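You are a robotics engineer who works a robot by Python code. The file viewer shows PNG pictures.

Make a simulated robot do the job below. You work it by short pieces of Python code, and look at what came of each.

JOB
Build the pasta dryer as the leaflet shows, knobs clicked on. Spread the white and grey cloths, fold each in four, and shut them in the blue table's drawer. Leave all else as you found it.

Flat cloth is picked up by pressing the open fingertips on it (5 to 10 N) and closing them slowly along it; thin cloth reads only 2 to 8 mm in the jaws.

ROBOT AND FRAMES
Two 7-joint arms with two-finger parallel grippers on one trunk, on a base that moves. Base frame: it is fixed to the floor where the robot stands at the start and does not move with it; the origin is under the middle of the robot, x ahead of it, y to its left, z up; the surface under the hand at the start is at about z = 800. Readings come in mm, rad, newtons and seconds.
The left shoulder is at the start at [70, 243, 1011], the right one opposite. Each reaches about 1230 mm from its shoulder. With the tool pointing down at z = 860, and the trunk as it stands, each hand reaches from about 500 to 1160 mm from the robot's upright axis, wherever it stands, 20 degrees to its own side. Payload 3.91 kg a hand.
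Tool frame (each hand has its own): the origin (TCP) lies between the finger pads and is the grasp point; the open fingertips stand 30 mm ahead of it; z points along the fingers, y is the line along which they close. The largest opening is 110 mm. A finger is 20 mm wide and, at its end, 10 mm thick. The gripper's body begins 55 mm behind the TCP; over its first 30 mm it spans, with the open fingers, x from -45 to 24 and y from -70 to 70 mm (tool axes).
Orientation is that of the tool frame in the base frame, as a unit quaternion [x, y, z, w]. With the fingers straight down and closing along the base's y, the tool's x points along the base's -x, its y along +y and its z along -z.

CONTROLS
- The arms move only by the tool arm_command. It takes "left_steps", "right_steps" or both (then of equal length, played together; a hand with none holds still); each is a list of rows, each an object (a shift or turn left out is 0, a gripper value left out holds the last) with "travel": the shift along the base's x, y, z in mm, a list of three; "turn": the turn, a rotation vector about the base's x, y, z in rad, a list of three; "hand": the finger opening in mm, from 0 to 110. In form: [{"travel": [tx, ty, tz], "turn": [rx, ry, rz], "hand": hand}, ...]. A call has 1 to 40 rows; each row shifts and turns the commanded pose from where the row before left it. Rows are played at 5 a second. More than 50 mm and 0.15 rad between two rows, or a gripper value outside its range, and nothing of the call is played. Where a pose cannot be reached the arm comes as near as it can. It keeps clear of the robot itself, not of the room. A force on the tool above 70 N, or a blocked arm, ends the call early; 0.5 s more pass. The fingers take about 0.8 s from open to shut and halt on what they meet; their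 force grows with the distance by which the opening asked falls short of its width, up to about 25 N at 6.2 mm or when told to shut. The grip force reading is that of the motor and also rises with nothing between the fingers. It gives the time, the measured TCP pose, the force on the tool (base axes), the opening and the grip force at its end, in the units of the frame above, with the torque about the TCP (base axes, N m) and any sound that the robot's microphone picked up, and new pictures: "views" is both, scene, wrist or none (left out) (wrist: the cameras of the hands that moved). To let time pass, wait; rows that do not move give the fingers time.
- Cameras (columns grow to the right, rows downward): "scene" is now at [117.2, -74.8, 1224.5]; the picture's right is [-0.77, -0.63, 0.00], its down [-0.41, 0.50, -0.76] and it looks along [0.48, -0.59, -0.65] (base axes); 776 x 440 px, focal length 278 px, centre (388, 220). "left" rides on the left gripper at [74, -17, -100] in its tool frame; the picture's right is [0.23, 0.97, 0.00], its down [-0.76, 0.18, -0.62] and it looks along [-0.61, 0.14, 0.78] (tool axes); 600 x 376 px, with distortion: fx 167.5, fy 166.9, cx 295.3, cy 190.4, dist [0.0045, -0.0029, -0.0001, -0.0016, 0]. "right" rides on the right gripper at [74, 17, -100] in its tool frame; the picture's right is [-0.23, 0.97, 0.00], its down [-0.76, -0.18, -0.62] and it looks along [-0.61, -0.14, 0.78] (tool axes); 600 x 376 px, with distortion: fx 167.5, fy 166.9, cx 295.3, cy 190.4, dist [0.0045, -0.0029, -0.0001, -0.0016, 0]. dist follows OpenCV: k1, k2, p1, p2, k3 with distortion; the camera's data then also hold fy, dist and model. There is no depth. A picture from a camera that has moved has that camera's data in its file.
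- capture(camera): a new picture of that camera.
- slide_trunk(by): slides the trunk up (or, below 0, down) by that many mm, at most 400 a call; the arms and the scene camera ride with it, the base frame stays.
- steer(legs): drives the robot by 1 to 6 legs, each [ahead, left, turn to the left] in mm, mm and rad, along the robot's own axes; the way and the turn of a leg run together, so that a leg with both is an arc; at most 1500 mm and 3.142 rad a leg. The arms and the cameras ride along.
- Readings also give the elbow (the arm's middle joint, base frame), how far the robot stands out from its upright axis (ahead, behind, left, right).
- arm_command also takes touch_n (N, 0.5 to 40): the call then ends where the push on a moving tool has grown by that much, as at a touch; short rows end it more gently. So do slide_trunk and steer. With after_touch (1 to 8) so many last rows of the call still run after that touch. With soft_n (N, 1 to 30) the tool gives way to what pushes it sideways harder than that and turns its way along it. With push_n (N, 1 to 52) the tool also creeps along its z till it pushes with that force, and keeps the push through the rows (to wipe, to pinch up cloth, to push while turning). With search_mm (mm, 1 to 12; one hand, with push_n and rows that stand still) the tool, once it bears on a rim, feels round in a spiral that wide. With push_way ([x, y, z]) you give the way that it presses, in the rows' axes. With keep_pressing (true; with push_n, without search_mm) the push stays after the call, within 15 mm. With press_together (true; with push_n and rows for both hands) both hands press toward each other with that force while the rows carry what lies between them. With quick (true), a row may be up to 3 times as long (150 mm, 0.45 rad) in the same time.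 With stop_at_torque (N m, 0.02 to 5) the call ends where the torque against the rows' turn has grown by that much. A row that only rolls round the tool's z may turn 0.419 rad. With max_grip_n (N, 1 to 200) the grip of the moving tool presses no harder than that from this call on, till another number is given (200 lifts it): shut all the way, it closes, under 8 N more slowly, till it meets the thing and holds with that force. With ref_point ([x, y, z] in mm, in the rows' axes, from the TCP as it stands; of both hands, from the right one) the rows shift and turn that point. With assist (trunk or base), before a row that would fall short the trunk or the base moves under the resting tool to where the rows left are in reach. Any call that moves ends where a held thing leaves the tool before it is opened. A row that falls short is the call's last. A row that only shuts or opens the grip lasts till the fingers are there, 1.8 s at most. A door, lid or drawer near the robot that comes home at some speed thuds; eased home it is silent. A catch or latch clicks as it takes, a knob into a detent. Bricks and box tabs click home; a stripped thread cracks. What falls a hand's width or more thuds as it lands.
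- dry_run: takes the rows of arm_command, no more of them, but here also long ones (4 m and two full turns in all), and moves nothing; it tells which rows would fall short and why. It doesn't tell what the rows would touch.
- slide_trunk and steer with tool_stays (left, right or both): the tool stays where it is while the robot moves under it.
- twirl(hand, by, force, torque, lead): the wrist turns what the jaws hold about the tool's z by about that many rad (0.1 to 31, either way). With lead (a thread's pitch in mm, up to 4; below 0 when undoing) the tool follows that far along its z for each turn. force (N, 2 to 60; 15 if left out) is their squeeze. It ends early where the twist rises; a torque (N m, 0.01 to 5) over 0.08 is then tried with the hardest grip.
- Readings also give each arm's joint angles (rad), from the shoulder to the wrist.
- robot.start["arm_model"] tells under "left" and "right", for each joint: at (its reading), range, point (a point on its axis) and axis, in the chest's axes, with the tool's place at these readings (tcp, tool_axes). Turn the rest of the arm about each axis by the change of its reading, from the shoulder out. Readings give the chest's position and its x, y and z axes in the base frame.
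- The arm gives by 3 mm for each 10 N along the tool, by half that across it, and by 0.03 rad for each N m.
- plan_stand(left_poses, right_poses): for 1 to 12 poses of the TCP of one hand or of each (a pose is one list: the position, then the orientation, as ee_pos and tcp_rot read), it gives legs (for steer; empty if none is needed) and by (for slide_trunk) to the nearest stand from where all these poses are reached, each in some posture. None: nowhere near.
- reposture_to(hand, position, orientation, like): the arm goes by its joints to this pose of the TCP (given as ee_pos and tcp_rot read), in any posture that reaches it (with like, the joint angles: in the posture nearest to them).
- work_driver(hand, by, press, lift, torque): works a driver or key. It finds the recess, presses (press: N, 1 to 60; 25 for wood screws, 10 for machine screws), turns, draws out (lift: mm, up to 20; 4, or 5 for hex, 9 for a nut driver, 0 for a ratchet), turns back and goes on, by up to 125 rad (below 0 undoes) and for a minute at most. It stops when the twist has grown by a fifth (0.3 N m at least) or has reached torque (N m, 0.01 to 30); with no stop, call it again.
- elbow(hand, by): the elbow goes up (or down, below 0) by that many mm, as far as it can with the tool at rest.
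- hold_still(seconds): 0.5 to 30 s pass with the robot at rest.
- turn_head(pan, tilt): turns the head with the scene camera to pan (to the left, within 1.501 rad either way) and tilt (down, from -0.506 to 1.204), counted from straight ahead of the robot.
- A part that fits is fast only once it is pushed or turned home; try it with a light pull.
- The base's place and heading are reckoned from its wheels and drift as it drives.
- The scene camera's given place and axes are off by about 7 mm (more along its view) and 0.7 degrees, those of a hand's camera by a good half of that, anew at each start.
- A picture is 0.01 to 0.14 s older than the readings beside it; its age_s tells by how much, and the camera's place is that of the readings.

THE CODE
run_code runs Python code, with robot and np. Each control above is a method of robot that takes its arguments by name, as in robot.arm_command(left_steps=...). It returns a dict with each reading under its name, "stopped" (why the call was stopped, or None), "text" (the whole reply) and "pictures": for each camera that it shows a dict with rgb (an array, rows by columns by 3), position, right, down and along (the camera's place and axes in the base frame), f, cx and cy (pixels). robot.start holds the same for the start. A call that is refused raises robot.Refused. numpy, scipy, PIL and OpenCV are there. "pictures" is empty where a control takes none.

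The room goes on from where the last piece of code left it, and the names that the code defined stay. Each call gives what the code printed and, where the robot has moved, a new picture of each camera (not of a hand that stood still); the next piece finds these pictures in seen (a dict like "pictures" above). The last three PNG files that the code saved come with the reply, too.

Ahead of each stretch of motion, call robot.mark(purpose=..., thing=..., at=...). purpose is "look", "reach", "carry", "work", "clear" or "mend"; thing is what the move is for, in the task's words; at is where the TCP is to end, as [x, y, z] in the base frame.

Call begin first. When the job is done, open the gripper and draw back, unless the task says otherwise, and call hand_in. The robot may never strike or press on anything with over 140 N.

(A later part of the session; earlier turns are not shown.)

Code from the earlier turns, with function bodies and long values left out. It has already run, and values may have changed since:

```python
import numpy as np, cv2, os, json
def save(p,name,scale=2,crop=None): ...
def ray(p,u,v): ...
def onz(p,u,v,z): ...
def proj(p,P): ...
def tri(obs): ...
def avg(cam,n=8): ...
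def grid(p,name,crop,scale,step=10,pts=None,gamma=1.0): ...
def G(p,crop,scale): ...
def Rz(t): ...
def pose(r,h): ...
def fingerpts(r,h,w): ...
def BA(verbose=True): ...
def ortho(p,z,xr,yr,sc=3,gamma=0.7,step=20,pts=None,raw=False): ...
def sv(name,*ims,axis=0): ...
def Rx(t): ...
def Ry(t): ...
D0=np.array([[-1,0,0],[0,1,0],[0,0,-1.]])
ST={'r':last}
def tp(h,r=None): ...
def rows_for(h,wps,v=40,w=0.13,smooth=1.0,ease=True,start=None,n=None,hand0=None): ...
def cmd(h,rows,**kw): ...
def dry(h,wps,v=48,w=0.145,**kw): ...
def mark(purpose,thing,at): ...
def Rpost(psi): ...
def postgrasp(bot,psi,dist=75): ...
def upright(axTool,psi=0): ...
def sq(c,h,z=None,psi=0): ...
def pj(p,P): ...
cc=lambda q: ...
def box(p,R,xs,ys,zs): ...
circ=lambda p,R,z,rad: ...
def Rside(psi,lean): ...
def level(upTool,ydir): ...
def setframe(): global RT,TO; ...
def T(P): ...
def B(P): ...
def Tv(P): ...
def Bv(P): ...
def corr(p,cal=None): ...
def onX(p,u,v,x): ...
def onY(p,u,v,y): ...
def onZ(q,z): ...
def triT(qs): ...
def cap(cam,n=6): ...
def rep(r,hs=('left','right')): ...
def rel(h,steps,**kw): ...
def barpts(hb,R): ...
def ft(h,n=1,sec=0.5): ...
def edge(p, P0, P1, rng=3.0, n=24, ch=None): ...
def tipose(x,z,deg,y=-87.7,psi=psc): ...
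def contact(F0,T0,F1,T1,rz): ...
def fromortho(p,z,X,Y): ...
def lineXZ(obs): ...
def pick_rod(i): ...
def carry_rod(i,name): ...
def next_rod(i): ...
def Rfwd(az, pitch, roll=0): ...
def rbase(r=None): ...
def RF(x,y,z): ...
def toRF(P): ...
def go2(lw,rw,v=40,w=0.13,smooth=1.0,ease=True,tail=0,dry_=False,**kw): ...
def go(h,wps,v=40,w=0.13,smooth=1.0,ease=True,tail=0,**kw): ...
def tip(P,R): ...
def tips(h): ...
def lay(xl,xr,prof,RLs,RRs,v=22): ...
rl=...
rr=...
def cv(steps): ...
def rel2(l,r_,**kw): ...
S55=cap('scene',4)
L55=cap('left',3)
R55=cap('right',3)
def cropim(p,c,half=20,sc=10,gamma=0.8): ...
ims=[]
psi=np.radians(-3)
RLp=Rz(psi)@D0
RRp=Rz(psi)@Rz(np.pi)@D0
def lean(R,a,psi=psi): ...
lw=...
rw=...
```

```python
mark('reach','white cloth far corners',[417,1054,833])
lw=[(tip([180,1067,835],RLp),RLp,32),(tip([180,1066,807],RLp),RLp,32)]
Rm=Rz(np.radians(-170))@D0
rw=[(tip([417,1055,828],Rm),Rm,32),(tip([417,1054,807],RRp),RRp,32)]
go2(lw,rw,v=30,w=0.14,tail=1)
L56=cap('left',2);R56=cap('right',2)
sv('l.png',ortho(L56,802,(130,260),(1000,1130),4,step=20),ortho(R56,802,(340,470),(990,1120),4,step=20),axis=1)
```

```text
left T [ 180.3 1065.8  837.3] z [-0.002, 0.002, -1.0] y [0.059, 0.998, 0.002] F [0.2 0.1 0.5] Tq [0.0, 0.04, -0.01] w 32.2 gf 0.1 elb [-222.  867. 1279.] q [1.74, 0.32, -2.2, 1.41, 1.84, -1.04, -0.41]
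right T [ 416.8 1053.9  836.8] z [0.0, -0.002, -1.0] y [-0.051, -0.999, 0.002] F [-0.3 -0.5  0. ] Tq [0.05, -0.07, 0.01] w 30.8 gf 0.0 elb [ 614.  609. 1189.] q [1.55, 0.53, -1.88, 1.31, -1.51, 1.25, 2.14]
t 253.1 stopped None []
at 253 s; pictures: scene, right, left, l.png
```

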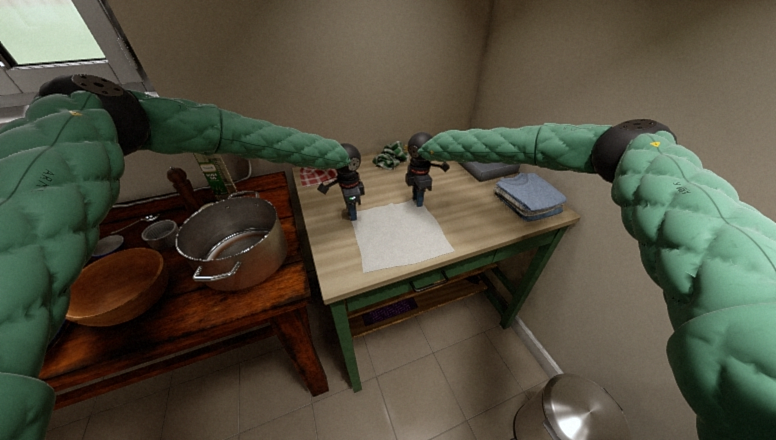

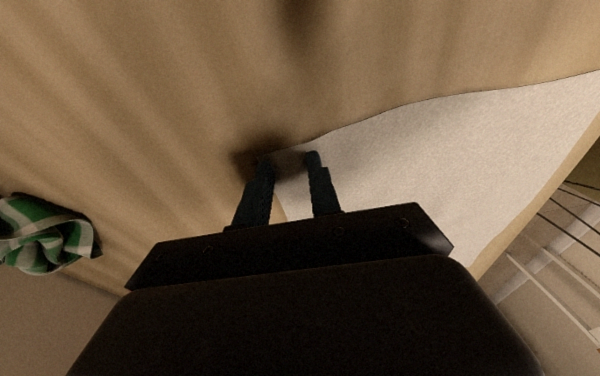

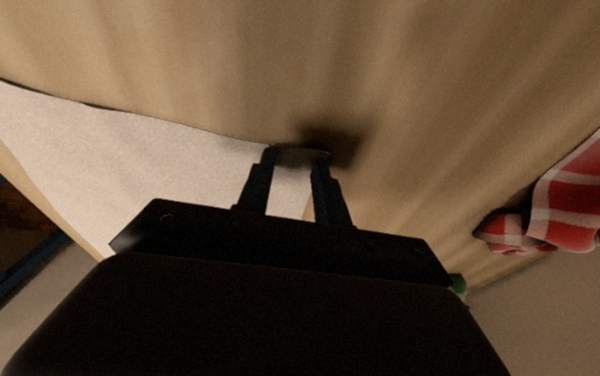

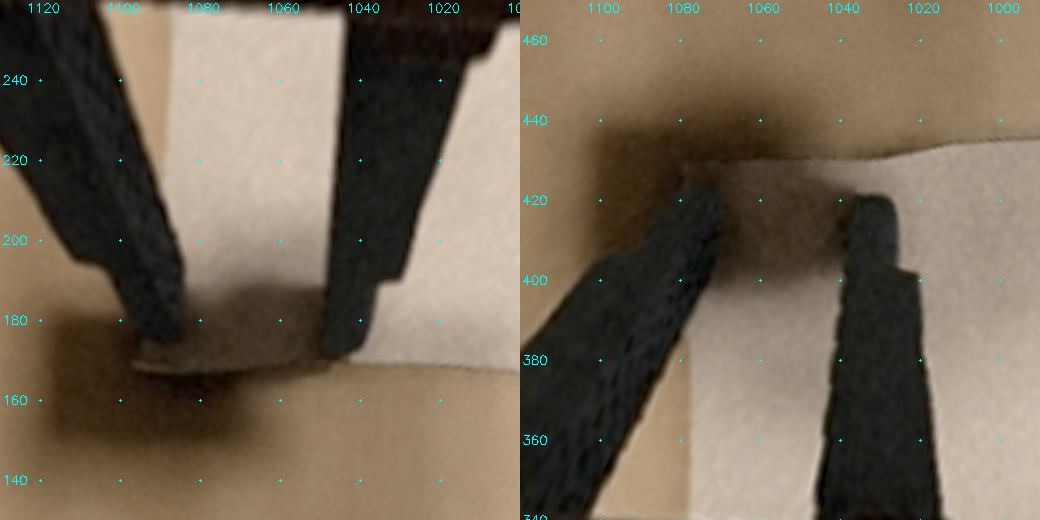

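```python
rel2([{}]*4,[{}]*4,push_n=7)
ws=(27,22,17,12,7,0)
d=Rz(psi)@np.array([0,-2.3,0])
st=[{'hand':w,'travel':d} for w in ws]+[{},{}]
rel2(st,st,push_n=7)
L57=cap('left',2);R57=cap('right',2)
grid(L57,'a.png',(220,100,380,240),4,10,gamma=0.6);grid(R57,'b.png',(220,100,380,240),4,10,gamma=0.6)
```

```text
left T [ 180.4 1065.8  831.9] z [-0.0, 0.004, -1.0] y [0.059, 0.998, 0.004] F [ 0.3 -0.5  7.2] Tq [-0.13, 0.05, -0.01] w 32.2 gf 0.1 elb [-220.  868. 1273.] q [1.73, 0.32, -2.19, 1.4, 1.84, -1.04, -0.41]
right T [ 416.4 1054.   831.7] z [0.0, 0.0, -1.0] y [-0.051, -0.999, 0.0] F [ 0.3 -0.5  6.7] Tq [-0.01, -0.08, 0.01] w 30.8 gf 0.2 elb [ 611.  610. 1185.] q [1.54, 0.53, -1.88, 1.3, -1.52, 1.25, 2.13]
t 254.2 stopped None []
left T [ 179.7 1052.5  831.9] z [-0.001, 0.006, -1.0] y [0.057, 0.998, 0.006] F [-0.2  1.7  6.2] Tq [0.02, 0.08, -0.01] w 2.5 gf 25.0 elb [-225.  867. 1277.] q [1.74, 0.33, -2.2, 1.44, 1.82, -1.03, -0.38]
right T [ 414.8 1041.1  831.7] z [0.002, 0.004, -1.0] y [-0.051, -0.999, -0.004] F [0.5 1.7 7.5] Tq [0.05, -0.09, 0.01] w 2.5 gf 25.2 elb [ 621.  602. 1187.] q [1.55, 0.55, -1.88, 1.35, -1.53, 1.24, 2.16]
t 256.0 stopped None []
at 256 s; pictures: scene, right, left, a.png, b.png
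```

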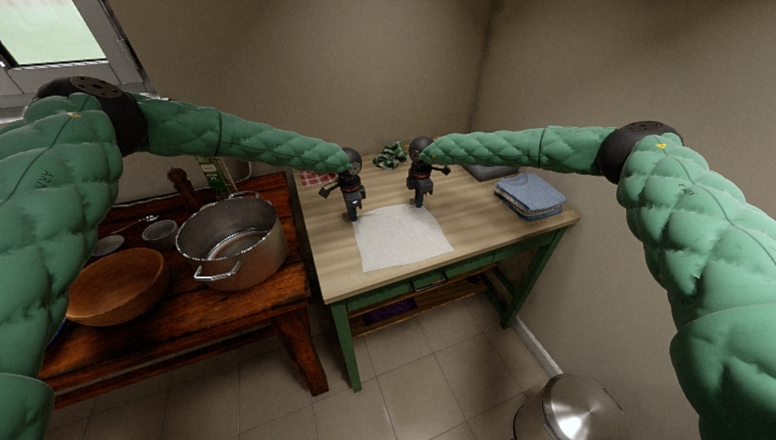

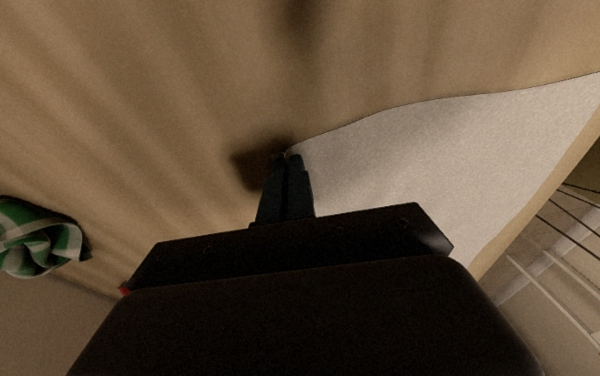

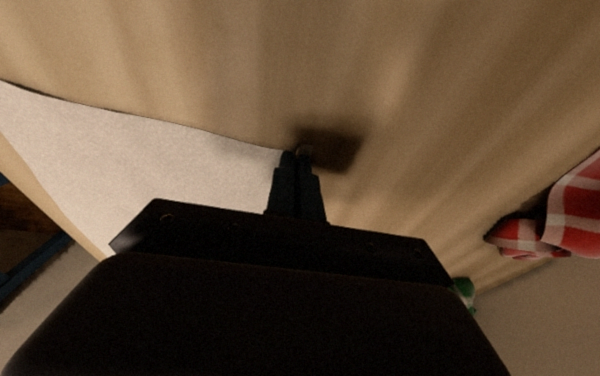

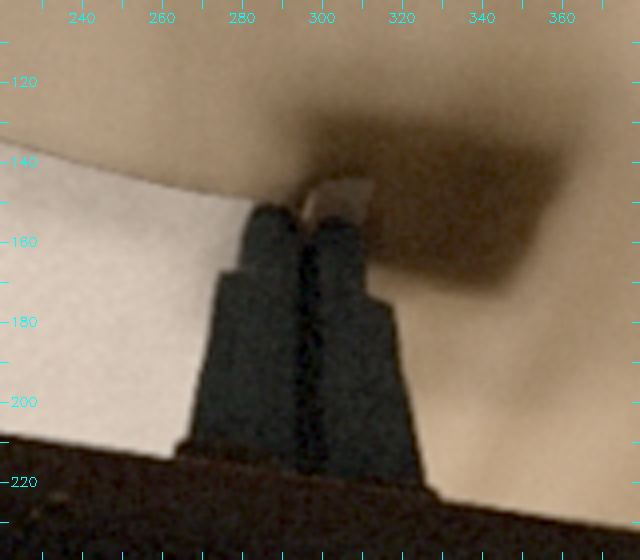

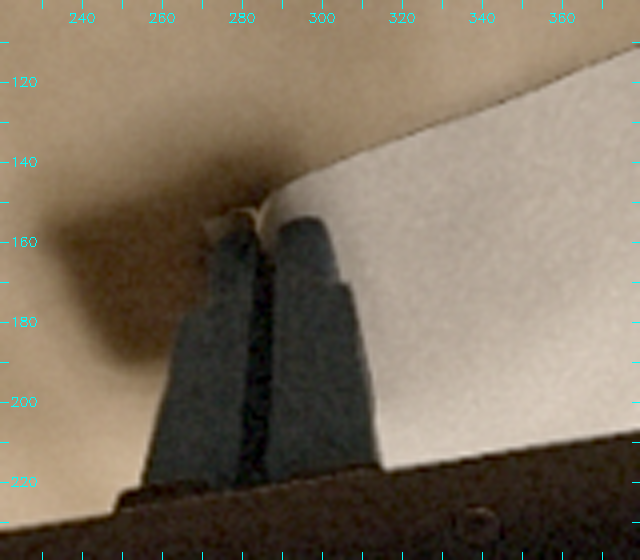

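```python
def foldpath(p0,p1,R,prof,leanf,z0=802):
    # prof: (fraction along, height, lean)
    p0=np.array(p0,float)[:2];p1=np.array(p1,float)[:2];out=[]
    for f,h,a in prof:
        Ra=leanf(R,a);xy=p0+f*(p1-p0)
        out.append((tip([xy[0],xy[1],z0+h],Ra),Ra))
    return out
L0=tips('left');R0=tips('right');L1=(162,865);R1=(411.5,848)
prof=[(0.03,25,0.03),(0.14,60,0.12),(0.32,88,0.27),(0.52,93,0.44),(0.72,76,0.6),(0.86,52,0.7)]
mark('work','white cloth first fold',[411.5,827,840])
go2(foldpath(L0,L1,RLp,prof,lean),foldpath(R0,R1,RRp,prof,lean),v=20,tail=2)
print(tips('left'),tips('right'))
S58=cap('scene',3);L58=cap('left',2);R58=cap('right',2)
sv('s.png',ortho(S58,802,(100,500),(760,1160),2.2,step=20))
```

```text
left T [163.2 871.6 874.6] z [0.039, 0.639, -0.769] y [0.038, 0.768, 0.64] F [1.4 0.5 0.1] Tq [-0.08, 0.01, 0.01] w 2.5 gf 24.7 elb [-244.  862. 1310.] q [1.81, 0.36, -2.22, 2.1, 0.79, -1.31, 0.63]
right T [411.8 854.5 873.5] z [0.034, 0.64, -0.768] y [-0.042, -0.767, -0.64] F [-1.4 -0.3  0.2] Tq [-0.02, -0.01, 0.01] w 2.5 gf 24.9 elb [ 757.  402. 1169.] q [1.47, 1.0, -1.85, 2.13, -2.51, 0.98, 2.84]
t 259.7 stopped None []
[164.4 890.8 851.5] [412.8 873.6 850.5]
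at 260 s; pictures: scene, right, left, s.png
```

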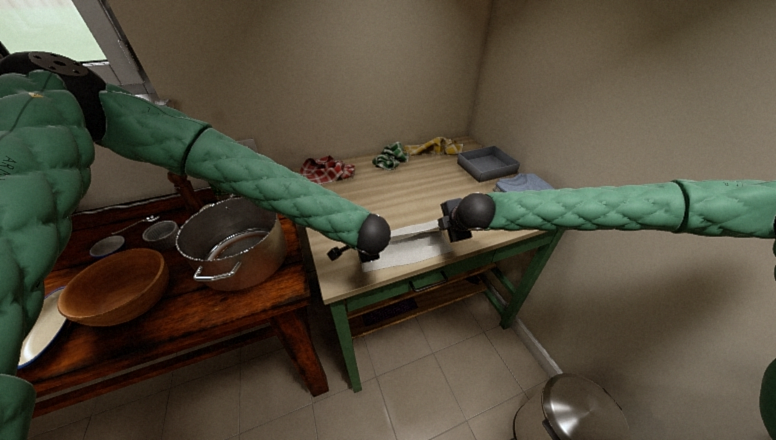

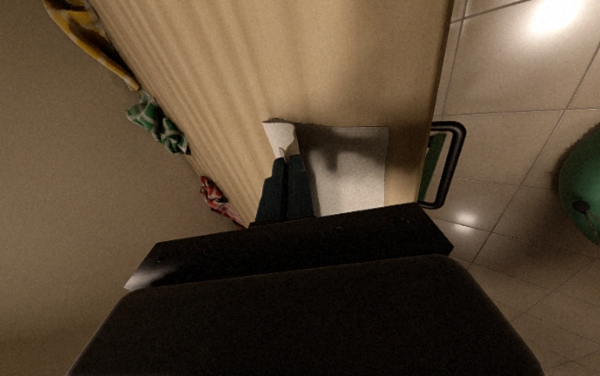

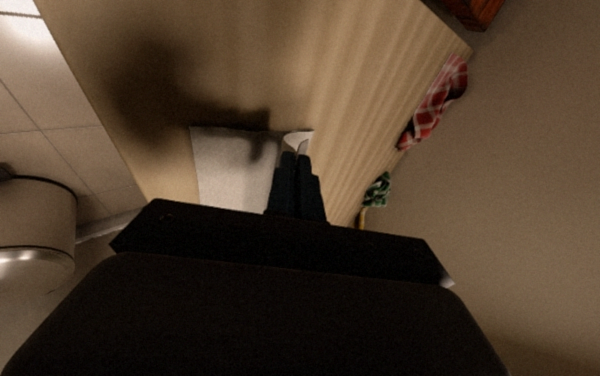

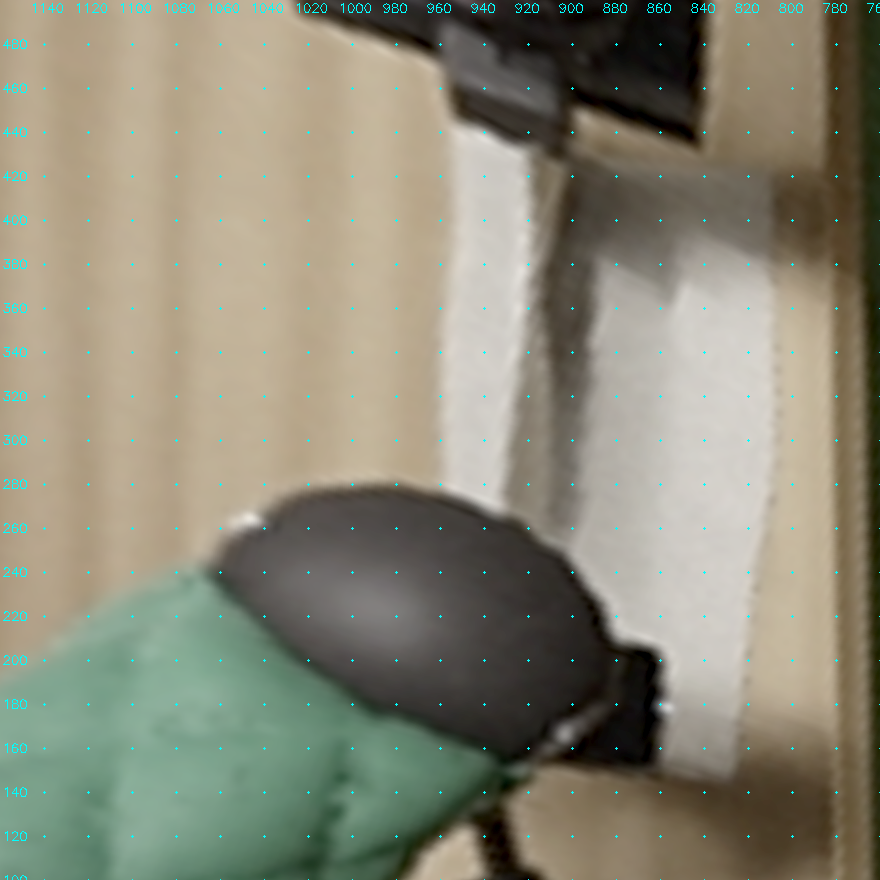

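```python
grid(L58,'a.png',(170,90,370,240),5,10,gamma=0.6);grid(R58,'b.png',(220,90,420,240),5,10,gamma=0.6)
sv('l.png',ortho(L58,802,(110,260),(790,970),3,step=20),ortho(R58,802,(320,470),(780,960),3,step=20),axis=1)
```

```text
at 260 s; pictures: a.png, b.png, l.png
```

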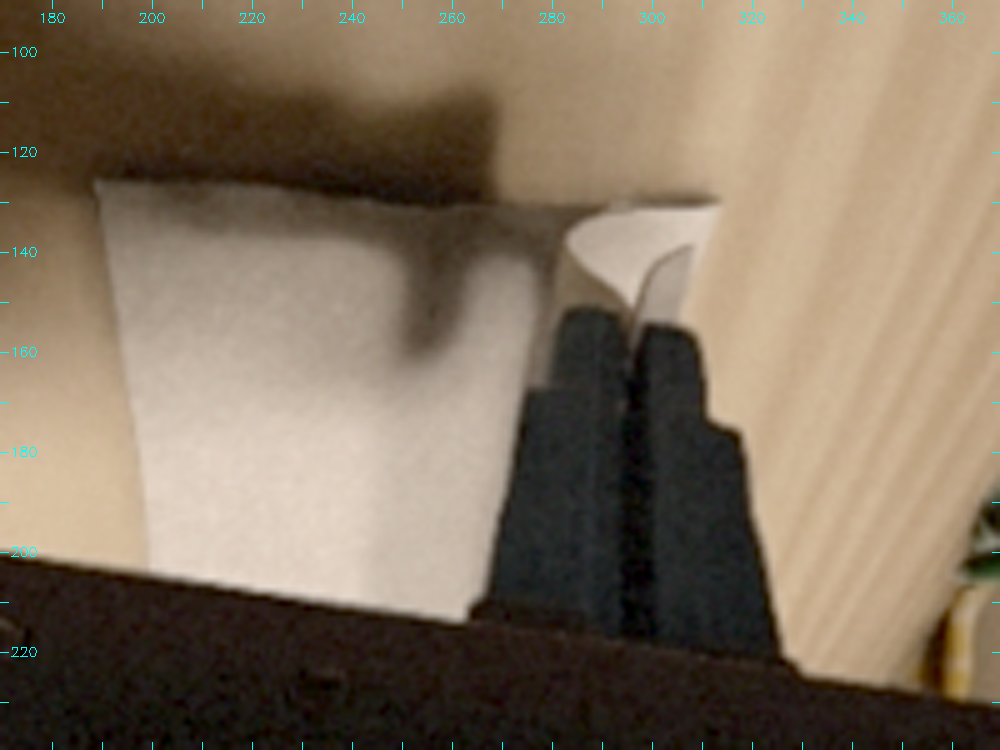

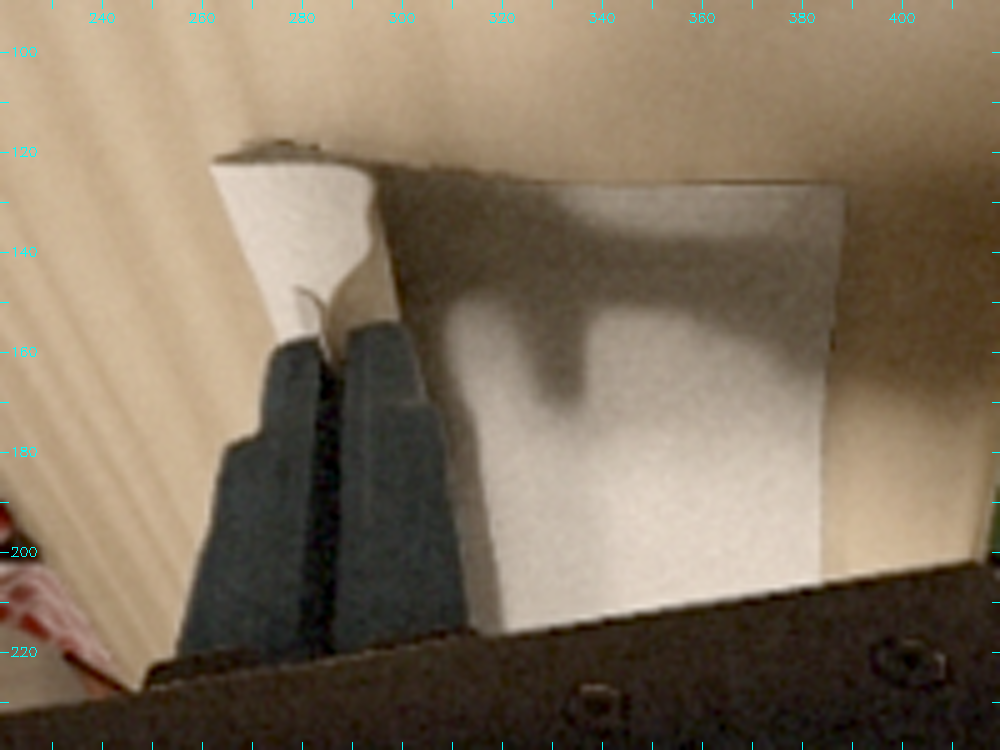

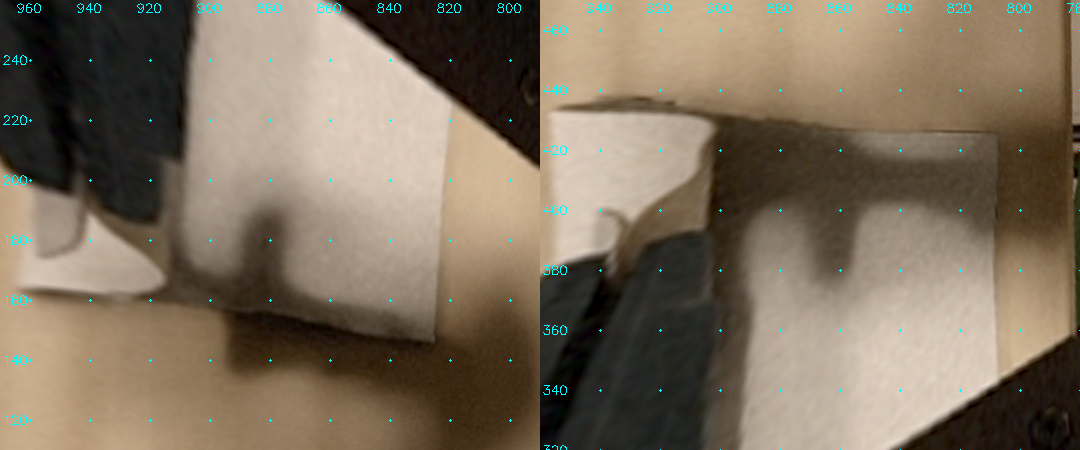

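```python
Ra=lean(RLp,0.78);Rb=lean(RRp,0.78)
# commanded pose lies about 3 mm under the told one only while pressing; now free
go2([(tip([162.5,876,832],Ra),Ra),(tip([161.5,869,816],Ra),Ra)],[(tip([411,858,832],Rb),Rb),(tip([409.5,851,816],Rb),Rb)],v=14,tail=1)
mark('clear','white cloth first fold',[410,845,855])
st=[{'hand':w,'travel':[0.2,4.2,4.2]} for w in (14,26,38,50)]+[{},{}]
rel2(st,st)
L59=cap('left',2);R59=cap('right',2)
grid(L59,'a.png',(170,90,370,240),5,10,gamma=0.6);grid(R59,'b.png',(220,90,420,240),5,10,gamma=0.6)
```

```text
left T [160.1 847.5 837. ] z [0.034, 0.702, -0.711] y [0.037, 0.71, 0.703] F [0.9 0.4 0.2] Tq [-0.09, 0.02, 0.01] w 2.5 gf 24.9 elb [-235.  869. 1255.] q [1.7, 0.35, -2.22, 2.12, 0.64, -1.44, 0.7]
right T [407.7 829.9 837.5] z [0.038, 0.701, -0.713] y [-0.035, -0.712, -0.702] F [-0.9 -0.7  0. ] Tq [0.03, -0.03, -0.01] w 2.5 gf 24.6 elb [ 760.  368. 1105.] q [1.23, 1.04, -1.68, 2.16, -2.72, 1.0, 2.86]
t 261.3 stopped None []
left T [161.  864.9 853.6] z [0.032, 0.703, -0.71] y [0.037, 0.709, 0.704] F [0.3 0.5 0.2] Tq [-0.05, 0.03, 0.02] w 50.2 gf 0.0 elb [-242.  867. 1269.] q [1.73, 0.36, -2.2, 2.11, 0.66, -1.42, 0.66]
right T [409.3 846.7 854. ] z [0.037, 0.699, -0.714] y [-0.035, -0.713, -0.7] F [-0.2 -0.7  0.1] Tq [0.05, -0.06, -0.03] w 50.2 gf 0.0 elb [ 755.  368. 1090.] q [1.17, 1.03, -1.56, 2.14, -2.66, 1.02, 2.78]
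t 262.7 stopped None []
at 263 s; pictures: scene, right, left, a.png, b.png
```

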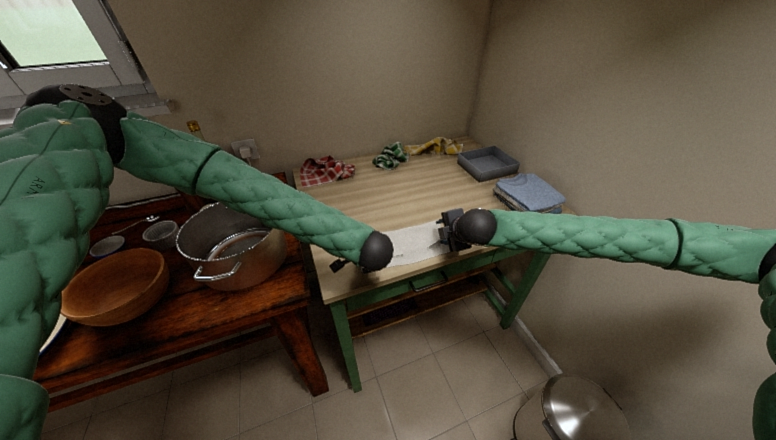

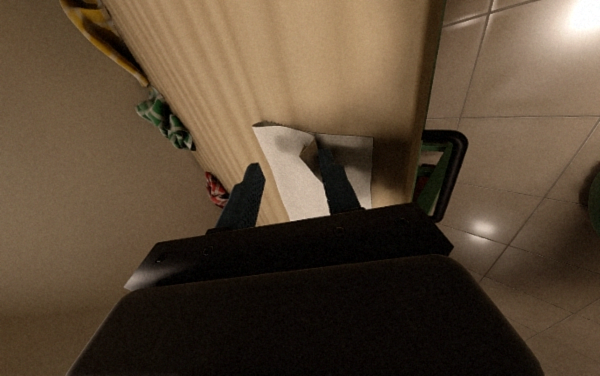

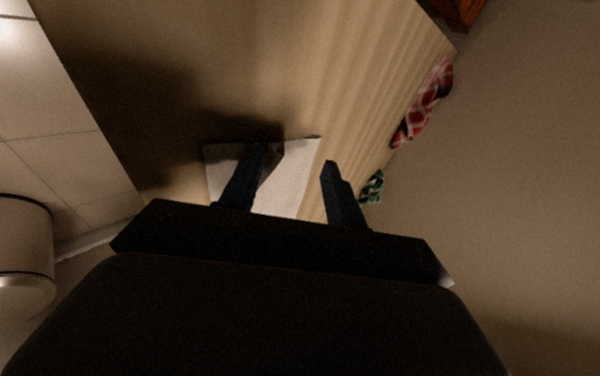

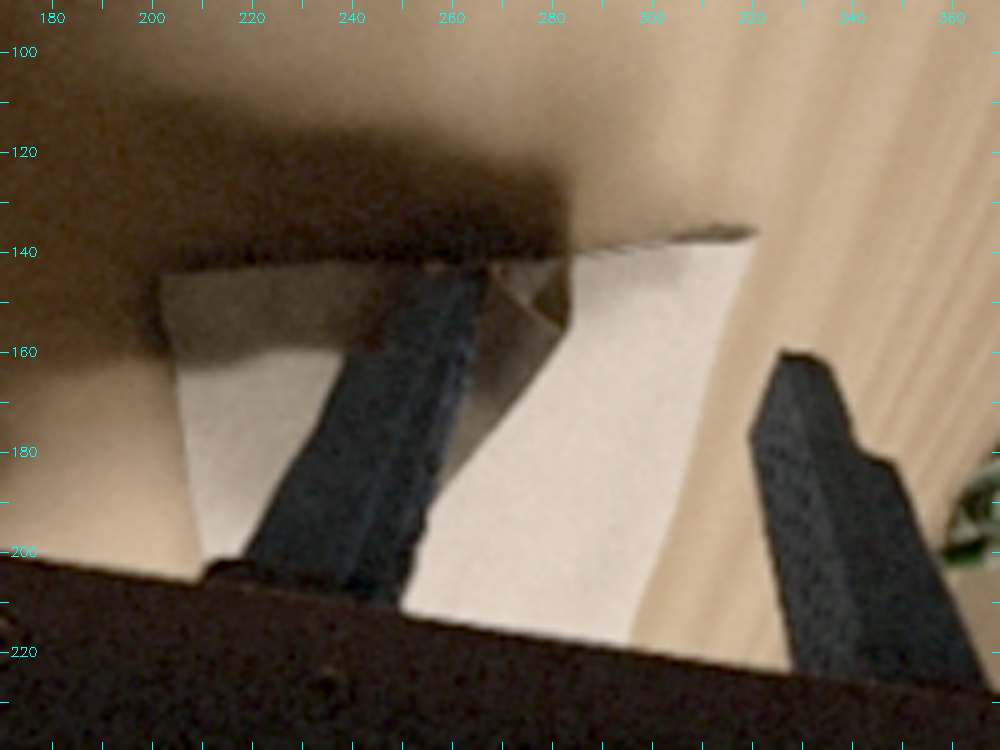

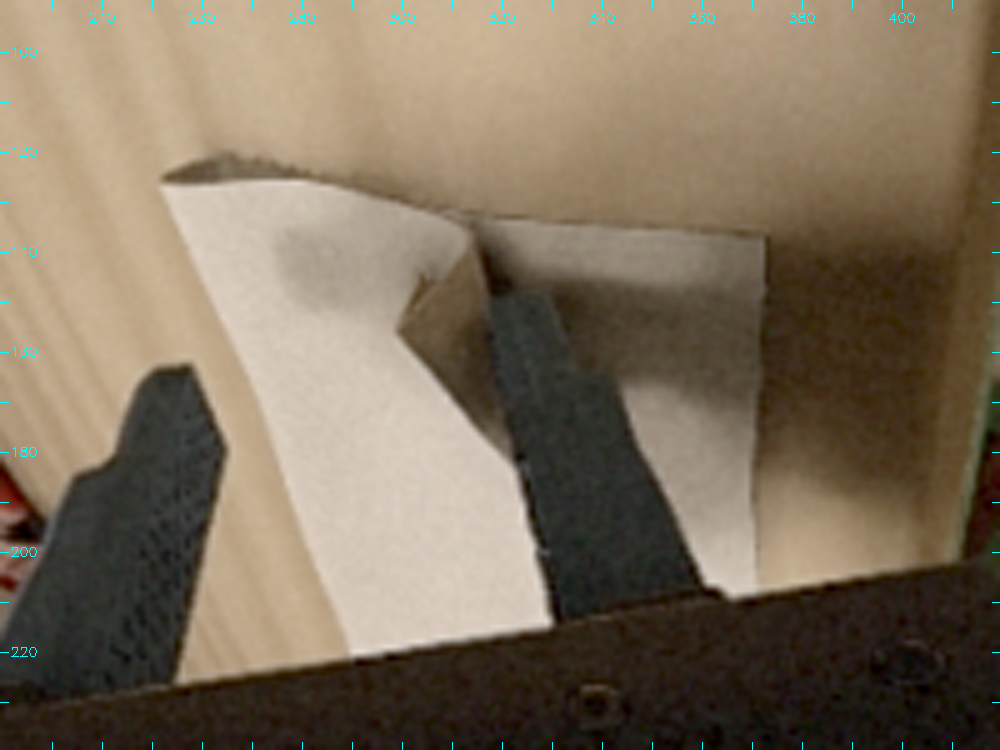

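```python
st=[[0,-8,1],[-0.5,-16,3],[-0.5,-18,8],[0,-12,16],[0,-4,20],[0,0,10]]
st=[{'travel':s} for s in st]+[{}]
rel2(st,st)
S60=cap('scene',3);L60=cap('left',2);R60=cap('right',2)
sv('l.png',ortho(L60,803,(110,460),(780,990),2.5,step=20),ortho(R60,803,(110,460),(780,990),2.5,step=20),axis=1)
sv('s.png',ortho(S60,803,(110,460),(780,990),2.5,step=20))
```

```text
left T [159.9 806.3 912. ] z [0.032, 0.703, -0.71] y [0.037, 0.709, 0.704] F [0.2 0.7 0.1] Tq [-0.07, 0.02, 0.01] w 50.2 gf 0.0 elb [-238.  863. 1300.] q [1.78, 0.36, -2.14, 2.24, 0.74, -1.53, 0.7]
right T [407.9 788.7 912.3] z [0.037, 0.699, -0.714] y [-0.037, -0.713, -0.7] F [-0.3 -0.4  0.3] Tq [0.0, -0.05, -0.03] w 50.2 gf 0.0 elb [ 774.  326. 1118.] q [1.21, 1.12, -1.53, 2.31, -2.6, 1.09, 2.78]
t 264.3 stopped None []
at 264 s; pictures: scene, right, left, l.png, s.png
```

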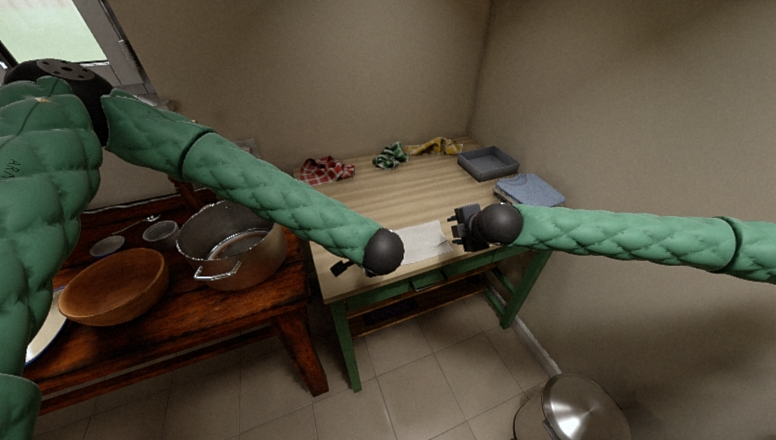

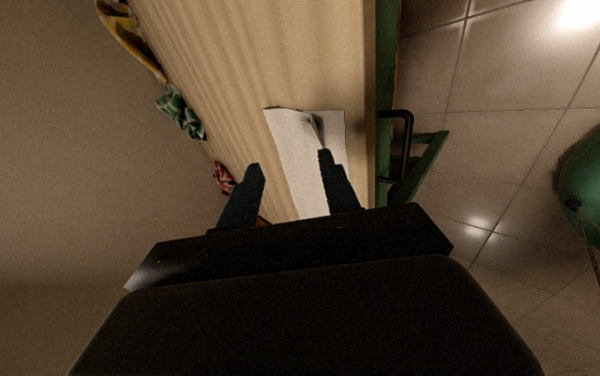

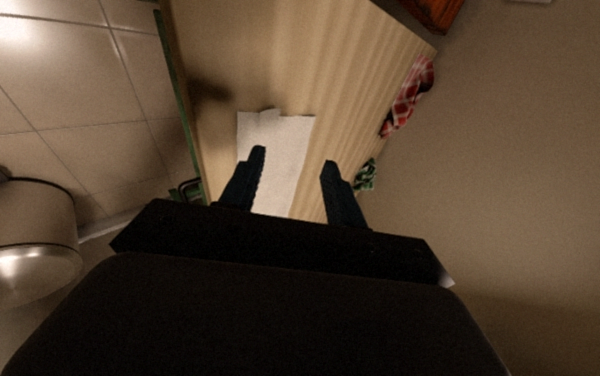

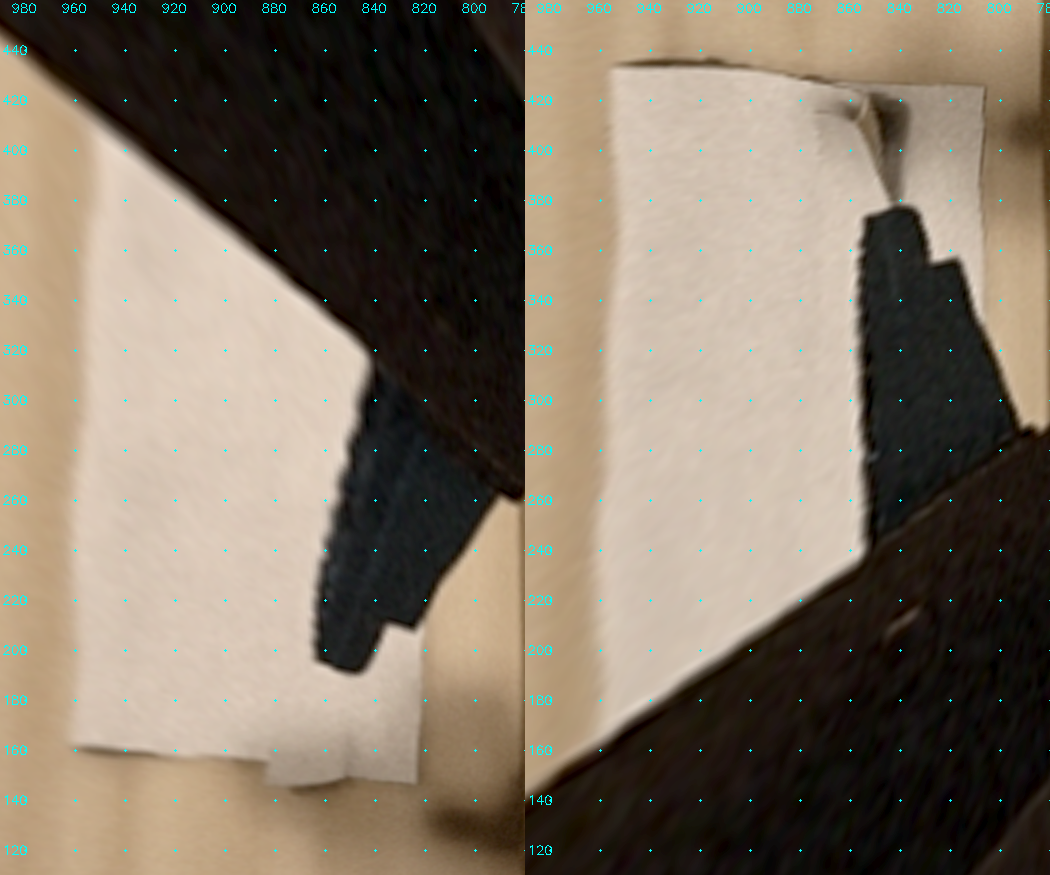

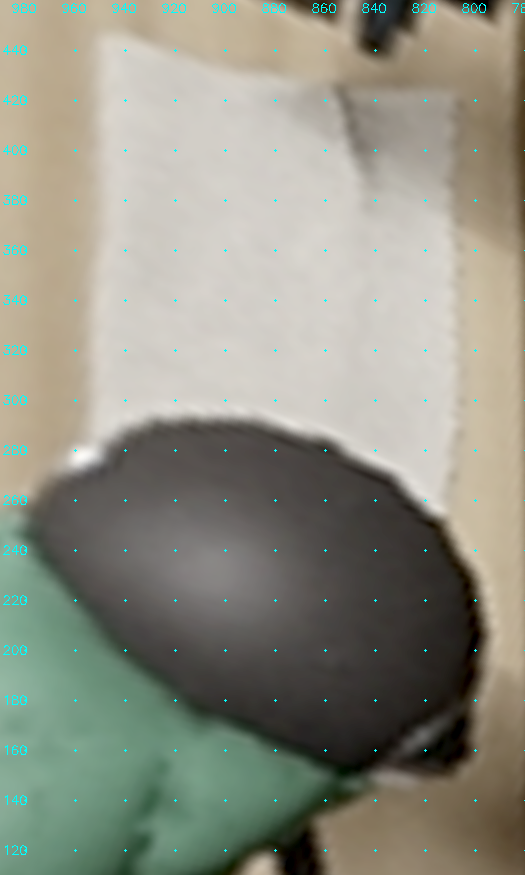

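```python
L60=cap('left',10);R60=cap('right',10);S60=cap('scene',10)
def enh(im,lo,hi):
    g=cv2.cvtColor(np.ascontiguousarray(im),cv2.COLOR_RGB2GRAY).astype(float)
    return np.repeat(np.clip((g-lo)/(hi-lo)*255,0,255).astype(np.uint8)[...,None],3,2)
def hp(im,s=15,k=8):
    g=cv2.cvtColor(np.ascontiguousarray(im),cv2.COLOR_RGB2GRAY).astype(np.float32)
    g2=cv2.GaussianBlur(g,(0,0),1.5)-cv2.GaussianBlur(g,(0,0),s)
    return np.repeat(np.clip(128+k*g2,0,255).astype(np.uint8)[...,None],3,2)
grid(L60,'a.png',(220,90,340,220),7,10,gamma=1.0);grid(R60,'b.png',(250,90,370,220),7,10,gamma=1.0)
a=[ortho(p,803,(110,460),(780,990),2.0,step=20,gamma=1) for p in (L60,R60,S60)]
sv('c.png',*[enh(x,120,215) for x in a],axis=1)
```

```text
at 264 s; pictures: a.png, b.png, c.png
```

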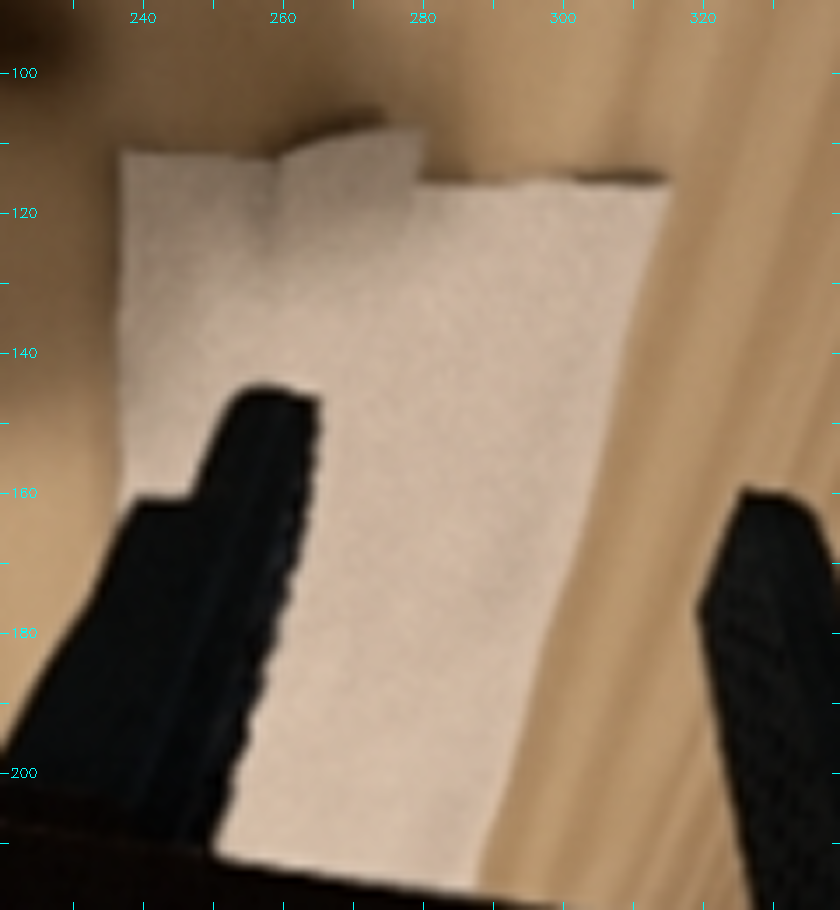

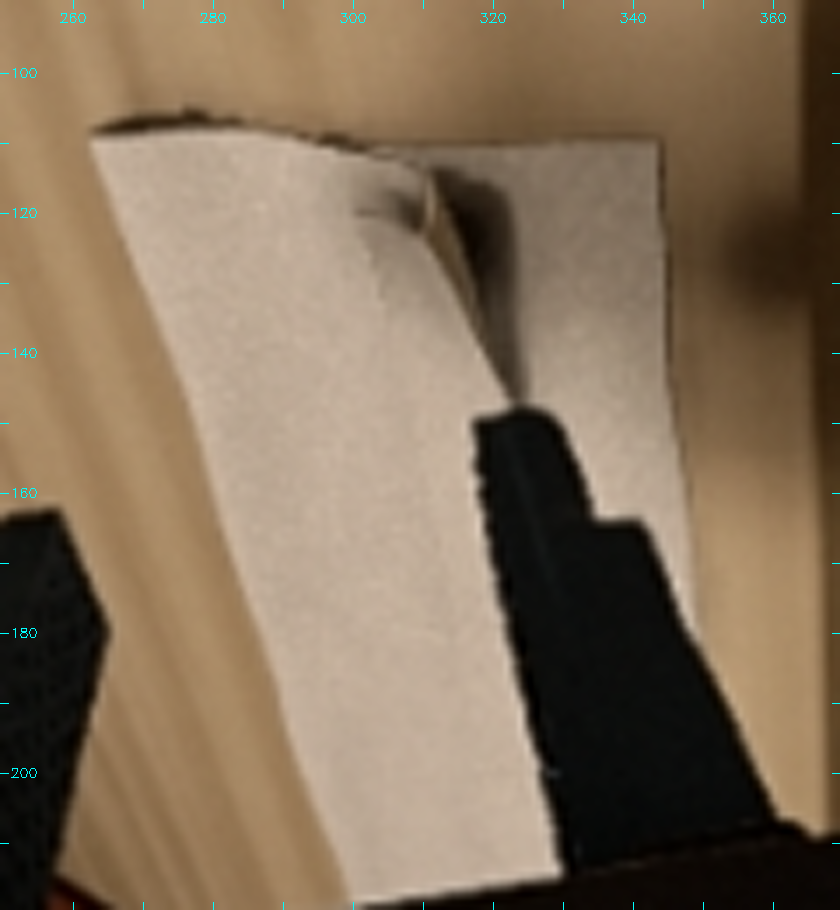

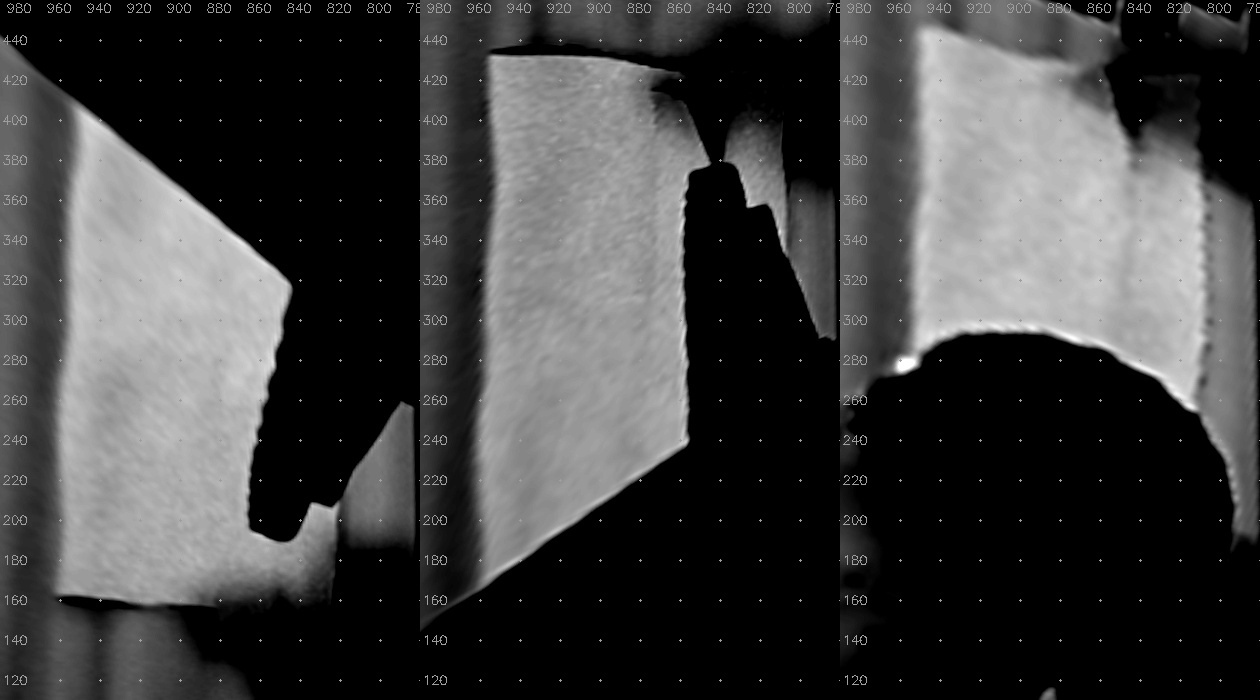

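```python
mark('mend','white cloth hem',[408,880,833])
Ra=lean(RLp,-0.012);Rb=lean(RRp,-0.012)
print(Ra[:,1],Rb[:,1])
go2([(tip([167,886,840],lean(RLp,0.2)),lean(RLp,0.2),12),(tip([168,890,814],Ra),Ra,12)],[(tip([408,876,840],lean(RRp,0.2)),lean(RRp,0.2),12),(tip([408,880,814],Rb),Rb,12)],v=30,tail=1)
L61=cap('left',8);R61=cap('right',8)
a=[ortho(L61,805,(120,250),(800,970),3.5,step=20,gamma=0.7),ortho(R61,805,(330,460),(790,960),3.5,step=20,gamma=0.7)]
sv('c.png',np.concatenate(a,1),np.concatenate([hp(x,20,5) for x in a],1))
```

```text
[ 0.1  1.  -0. ] [-0.1 -1.   0. ]
left T [168.2 890.5 844. ] z [-0.001, -0.008, -1.0] y [0.057, 0.998, -0.008] F [0.4 0.2 0.1] Tq [-0.01, 0.06, 0.0] w 11.5 gf 0.1 elb [-295.  865. 1239.] q [1.66, 0.47, -2.01, 1.84, 1.54, -1.16, -0.01]
right T [408.1 880.6 843.8] z [-0.001, -0.008, -1.0] y [-0.049, -0.999, 0.008] F [ 0.1 -0.3  0. ] Tq [0.02, -0.01, 0.01] w 12.2 gf 0.3 elb [ 709.  484. 1121.] q [1.34, 0.82, -1.59, 1.8, -1.77, 1.43, 2.36]
t 266.7 stopped None []
at 267 s; pictures: scene, right, left, c.png
```

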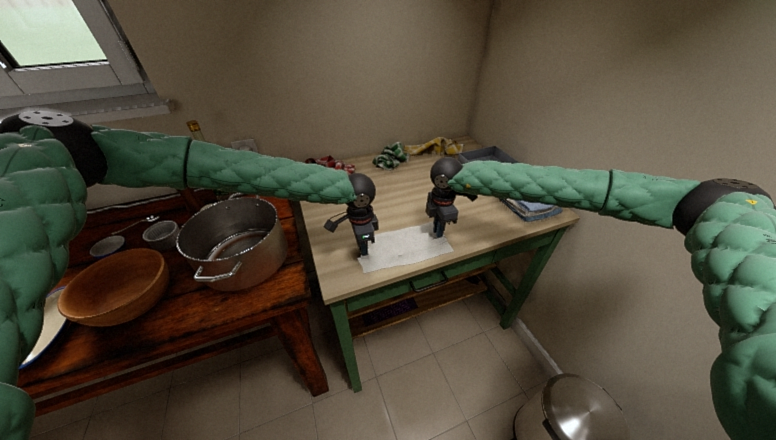

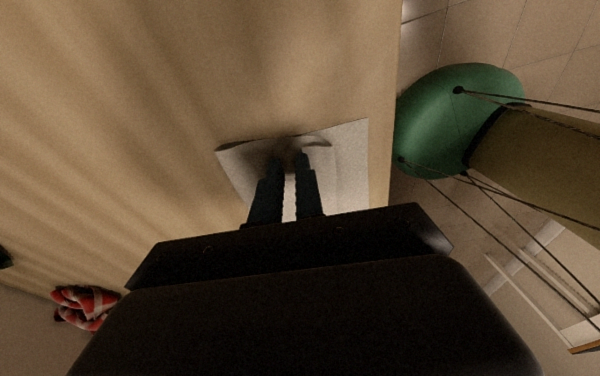

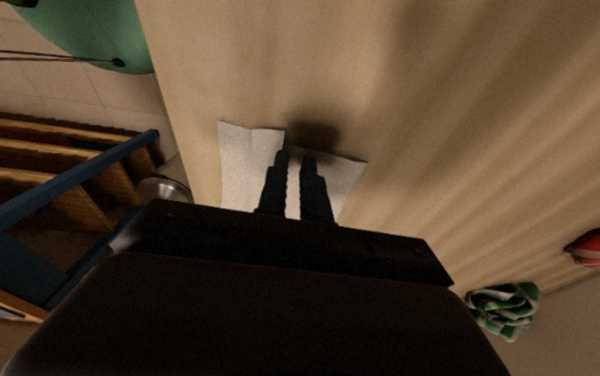

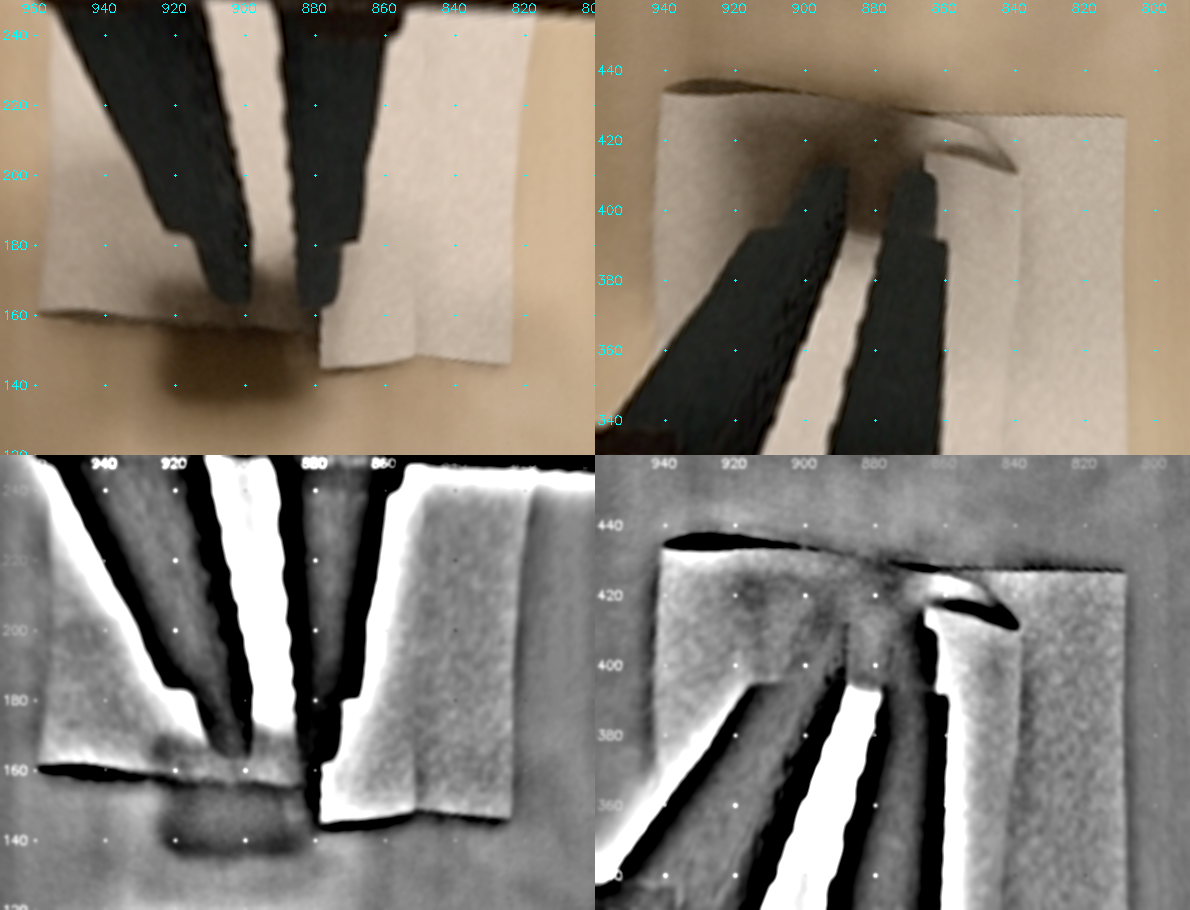

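```python
rel2([{'travel':[0,-4,-3]},{'travel':[0,0,-4]}],[{'travel':[0,-7,-3]},{'travel':[0,0,-4]}])
r=rel2([{}]*5,[{}]*5,push_n=4)
print(r['left_wrist_torque'],r['right_wrist_torque'])
L62=cap('left',4);R62=cap('right',4)
a=[ortho(L62,803,(120,250),(800,970),3.5,step=20,gamma=0.7),ortho(R62,803,(330,460),(790,960),3.5,step=20,gamma=0.7)]
sv('c.png',np.concatenate(a,1))
```

```text
left T [167.7 886.7 836.7] z [-0.001, -0.008, -1.0] y [0.057, 0.998, -0.008] F [0.2 0.3 0.3] Tq [-0.03, 0.03, 0.01] w 11.5 gf 0.0 elb [-295.  865. 1235.] q [1.65, 0.47, -2.01, 1.84, 1.53, -1.16, -0.0]
right T [408.  873.7 836.3] z [-0.001, -0.008, -1.0] y [-0.049, -0.999, 0.008] F [-0.1 -0.2 -0.2] Tq [0.01, -0.05, 0.01] w 12.2 gf 0.0 elb [ 711.  479. 1118.] q [1.33, 0.83, -1.59, 1.81, -1.78, 1.42, 2.37]
t 267.4 stopped None []
left T [168.3 886.9 833.8] z [-0.001, -0.008, -1.0] y [0.057, 0.998, -0.008] F [ 0.8 -0.2  3.2] Tq [-0.07, 0.06, 0.0] w 11.5 gf 0.0 elb [-294.  865. 1233.] q [1.64, 0.47, -2.01, 1.83, 1.52, -1.16, -0.01]
right T [408.2 873.6 833.4] z [-0.001, -0.008, -1.0] y [-0.049, -0.999, 0.008] F [-0.3 -0.7  4. ] Tq [-0.02, -0.07, 0.01] w 12.5 gf 0.1 elb [ 711.  479. 1116.] q [1.33, 0.82, -1.59, 1.81, -1.78, 1.42, 2.36]
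t 268.7 stopped None []
[-0.05, 0.07, 0.0] [-0.04, -0.06, 0.01]
at 269 s; pictures: scene, right, left, c.png
```

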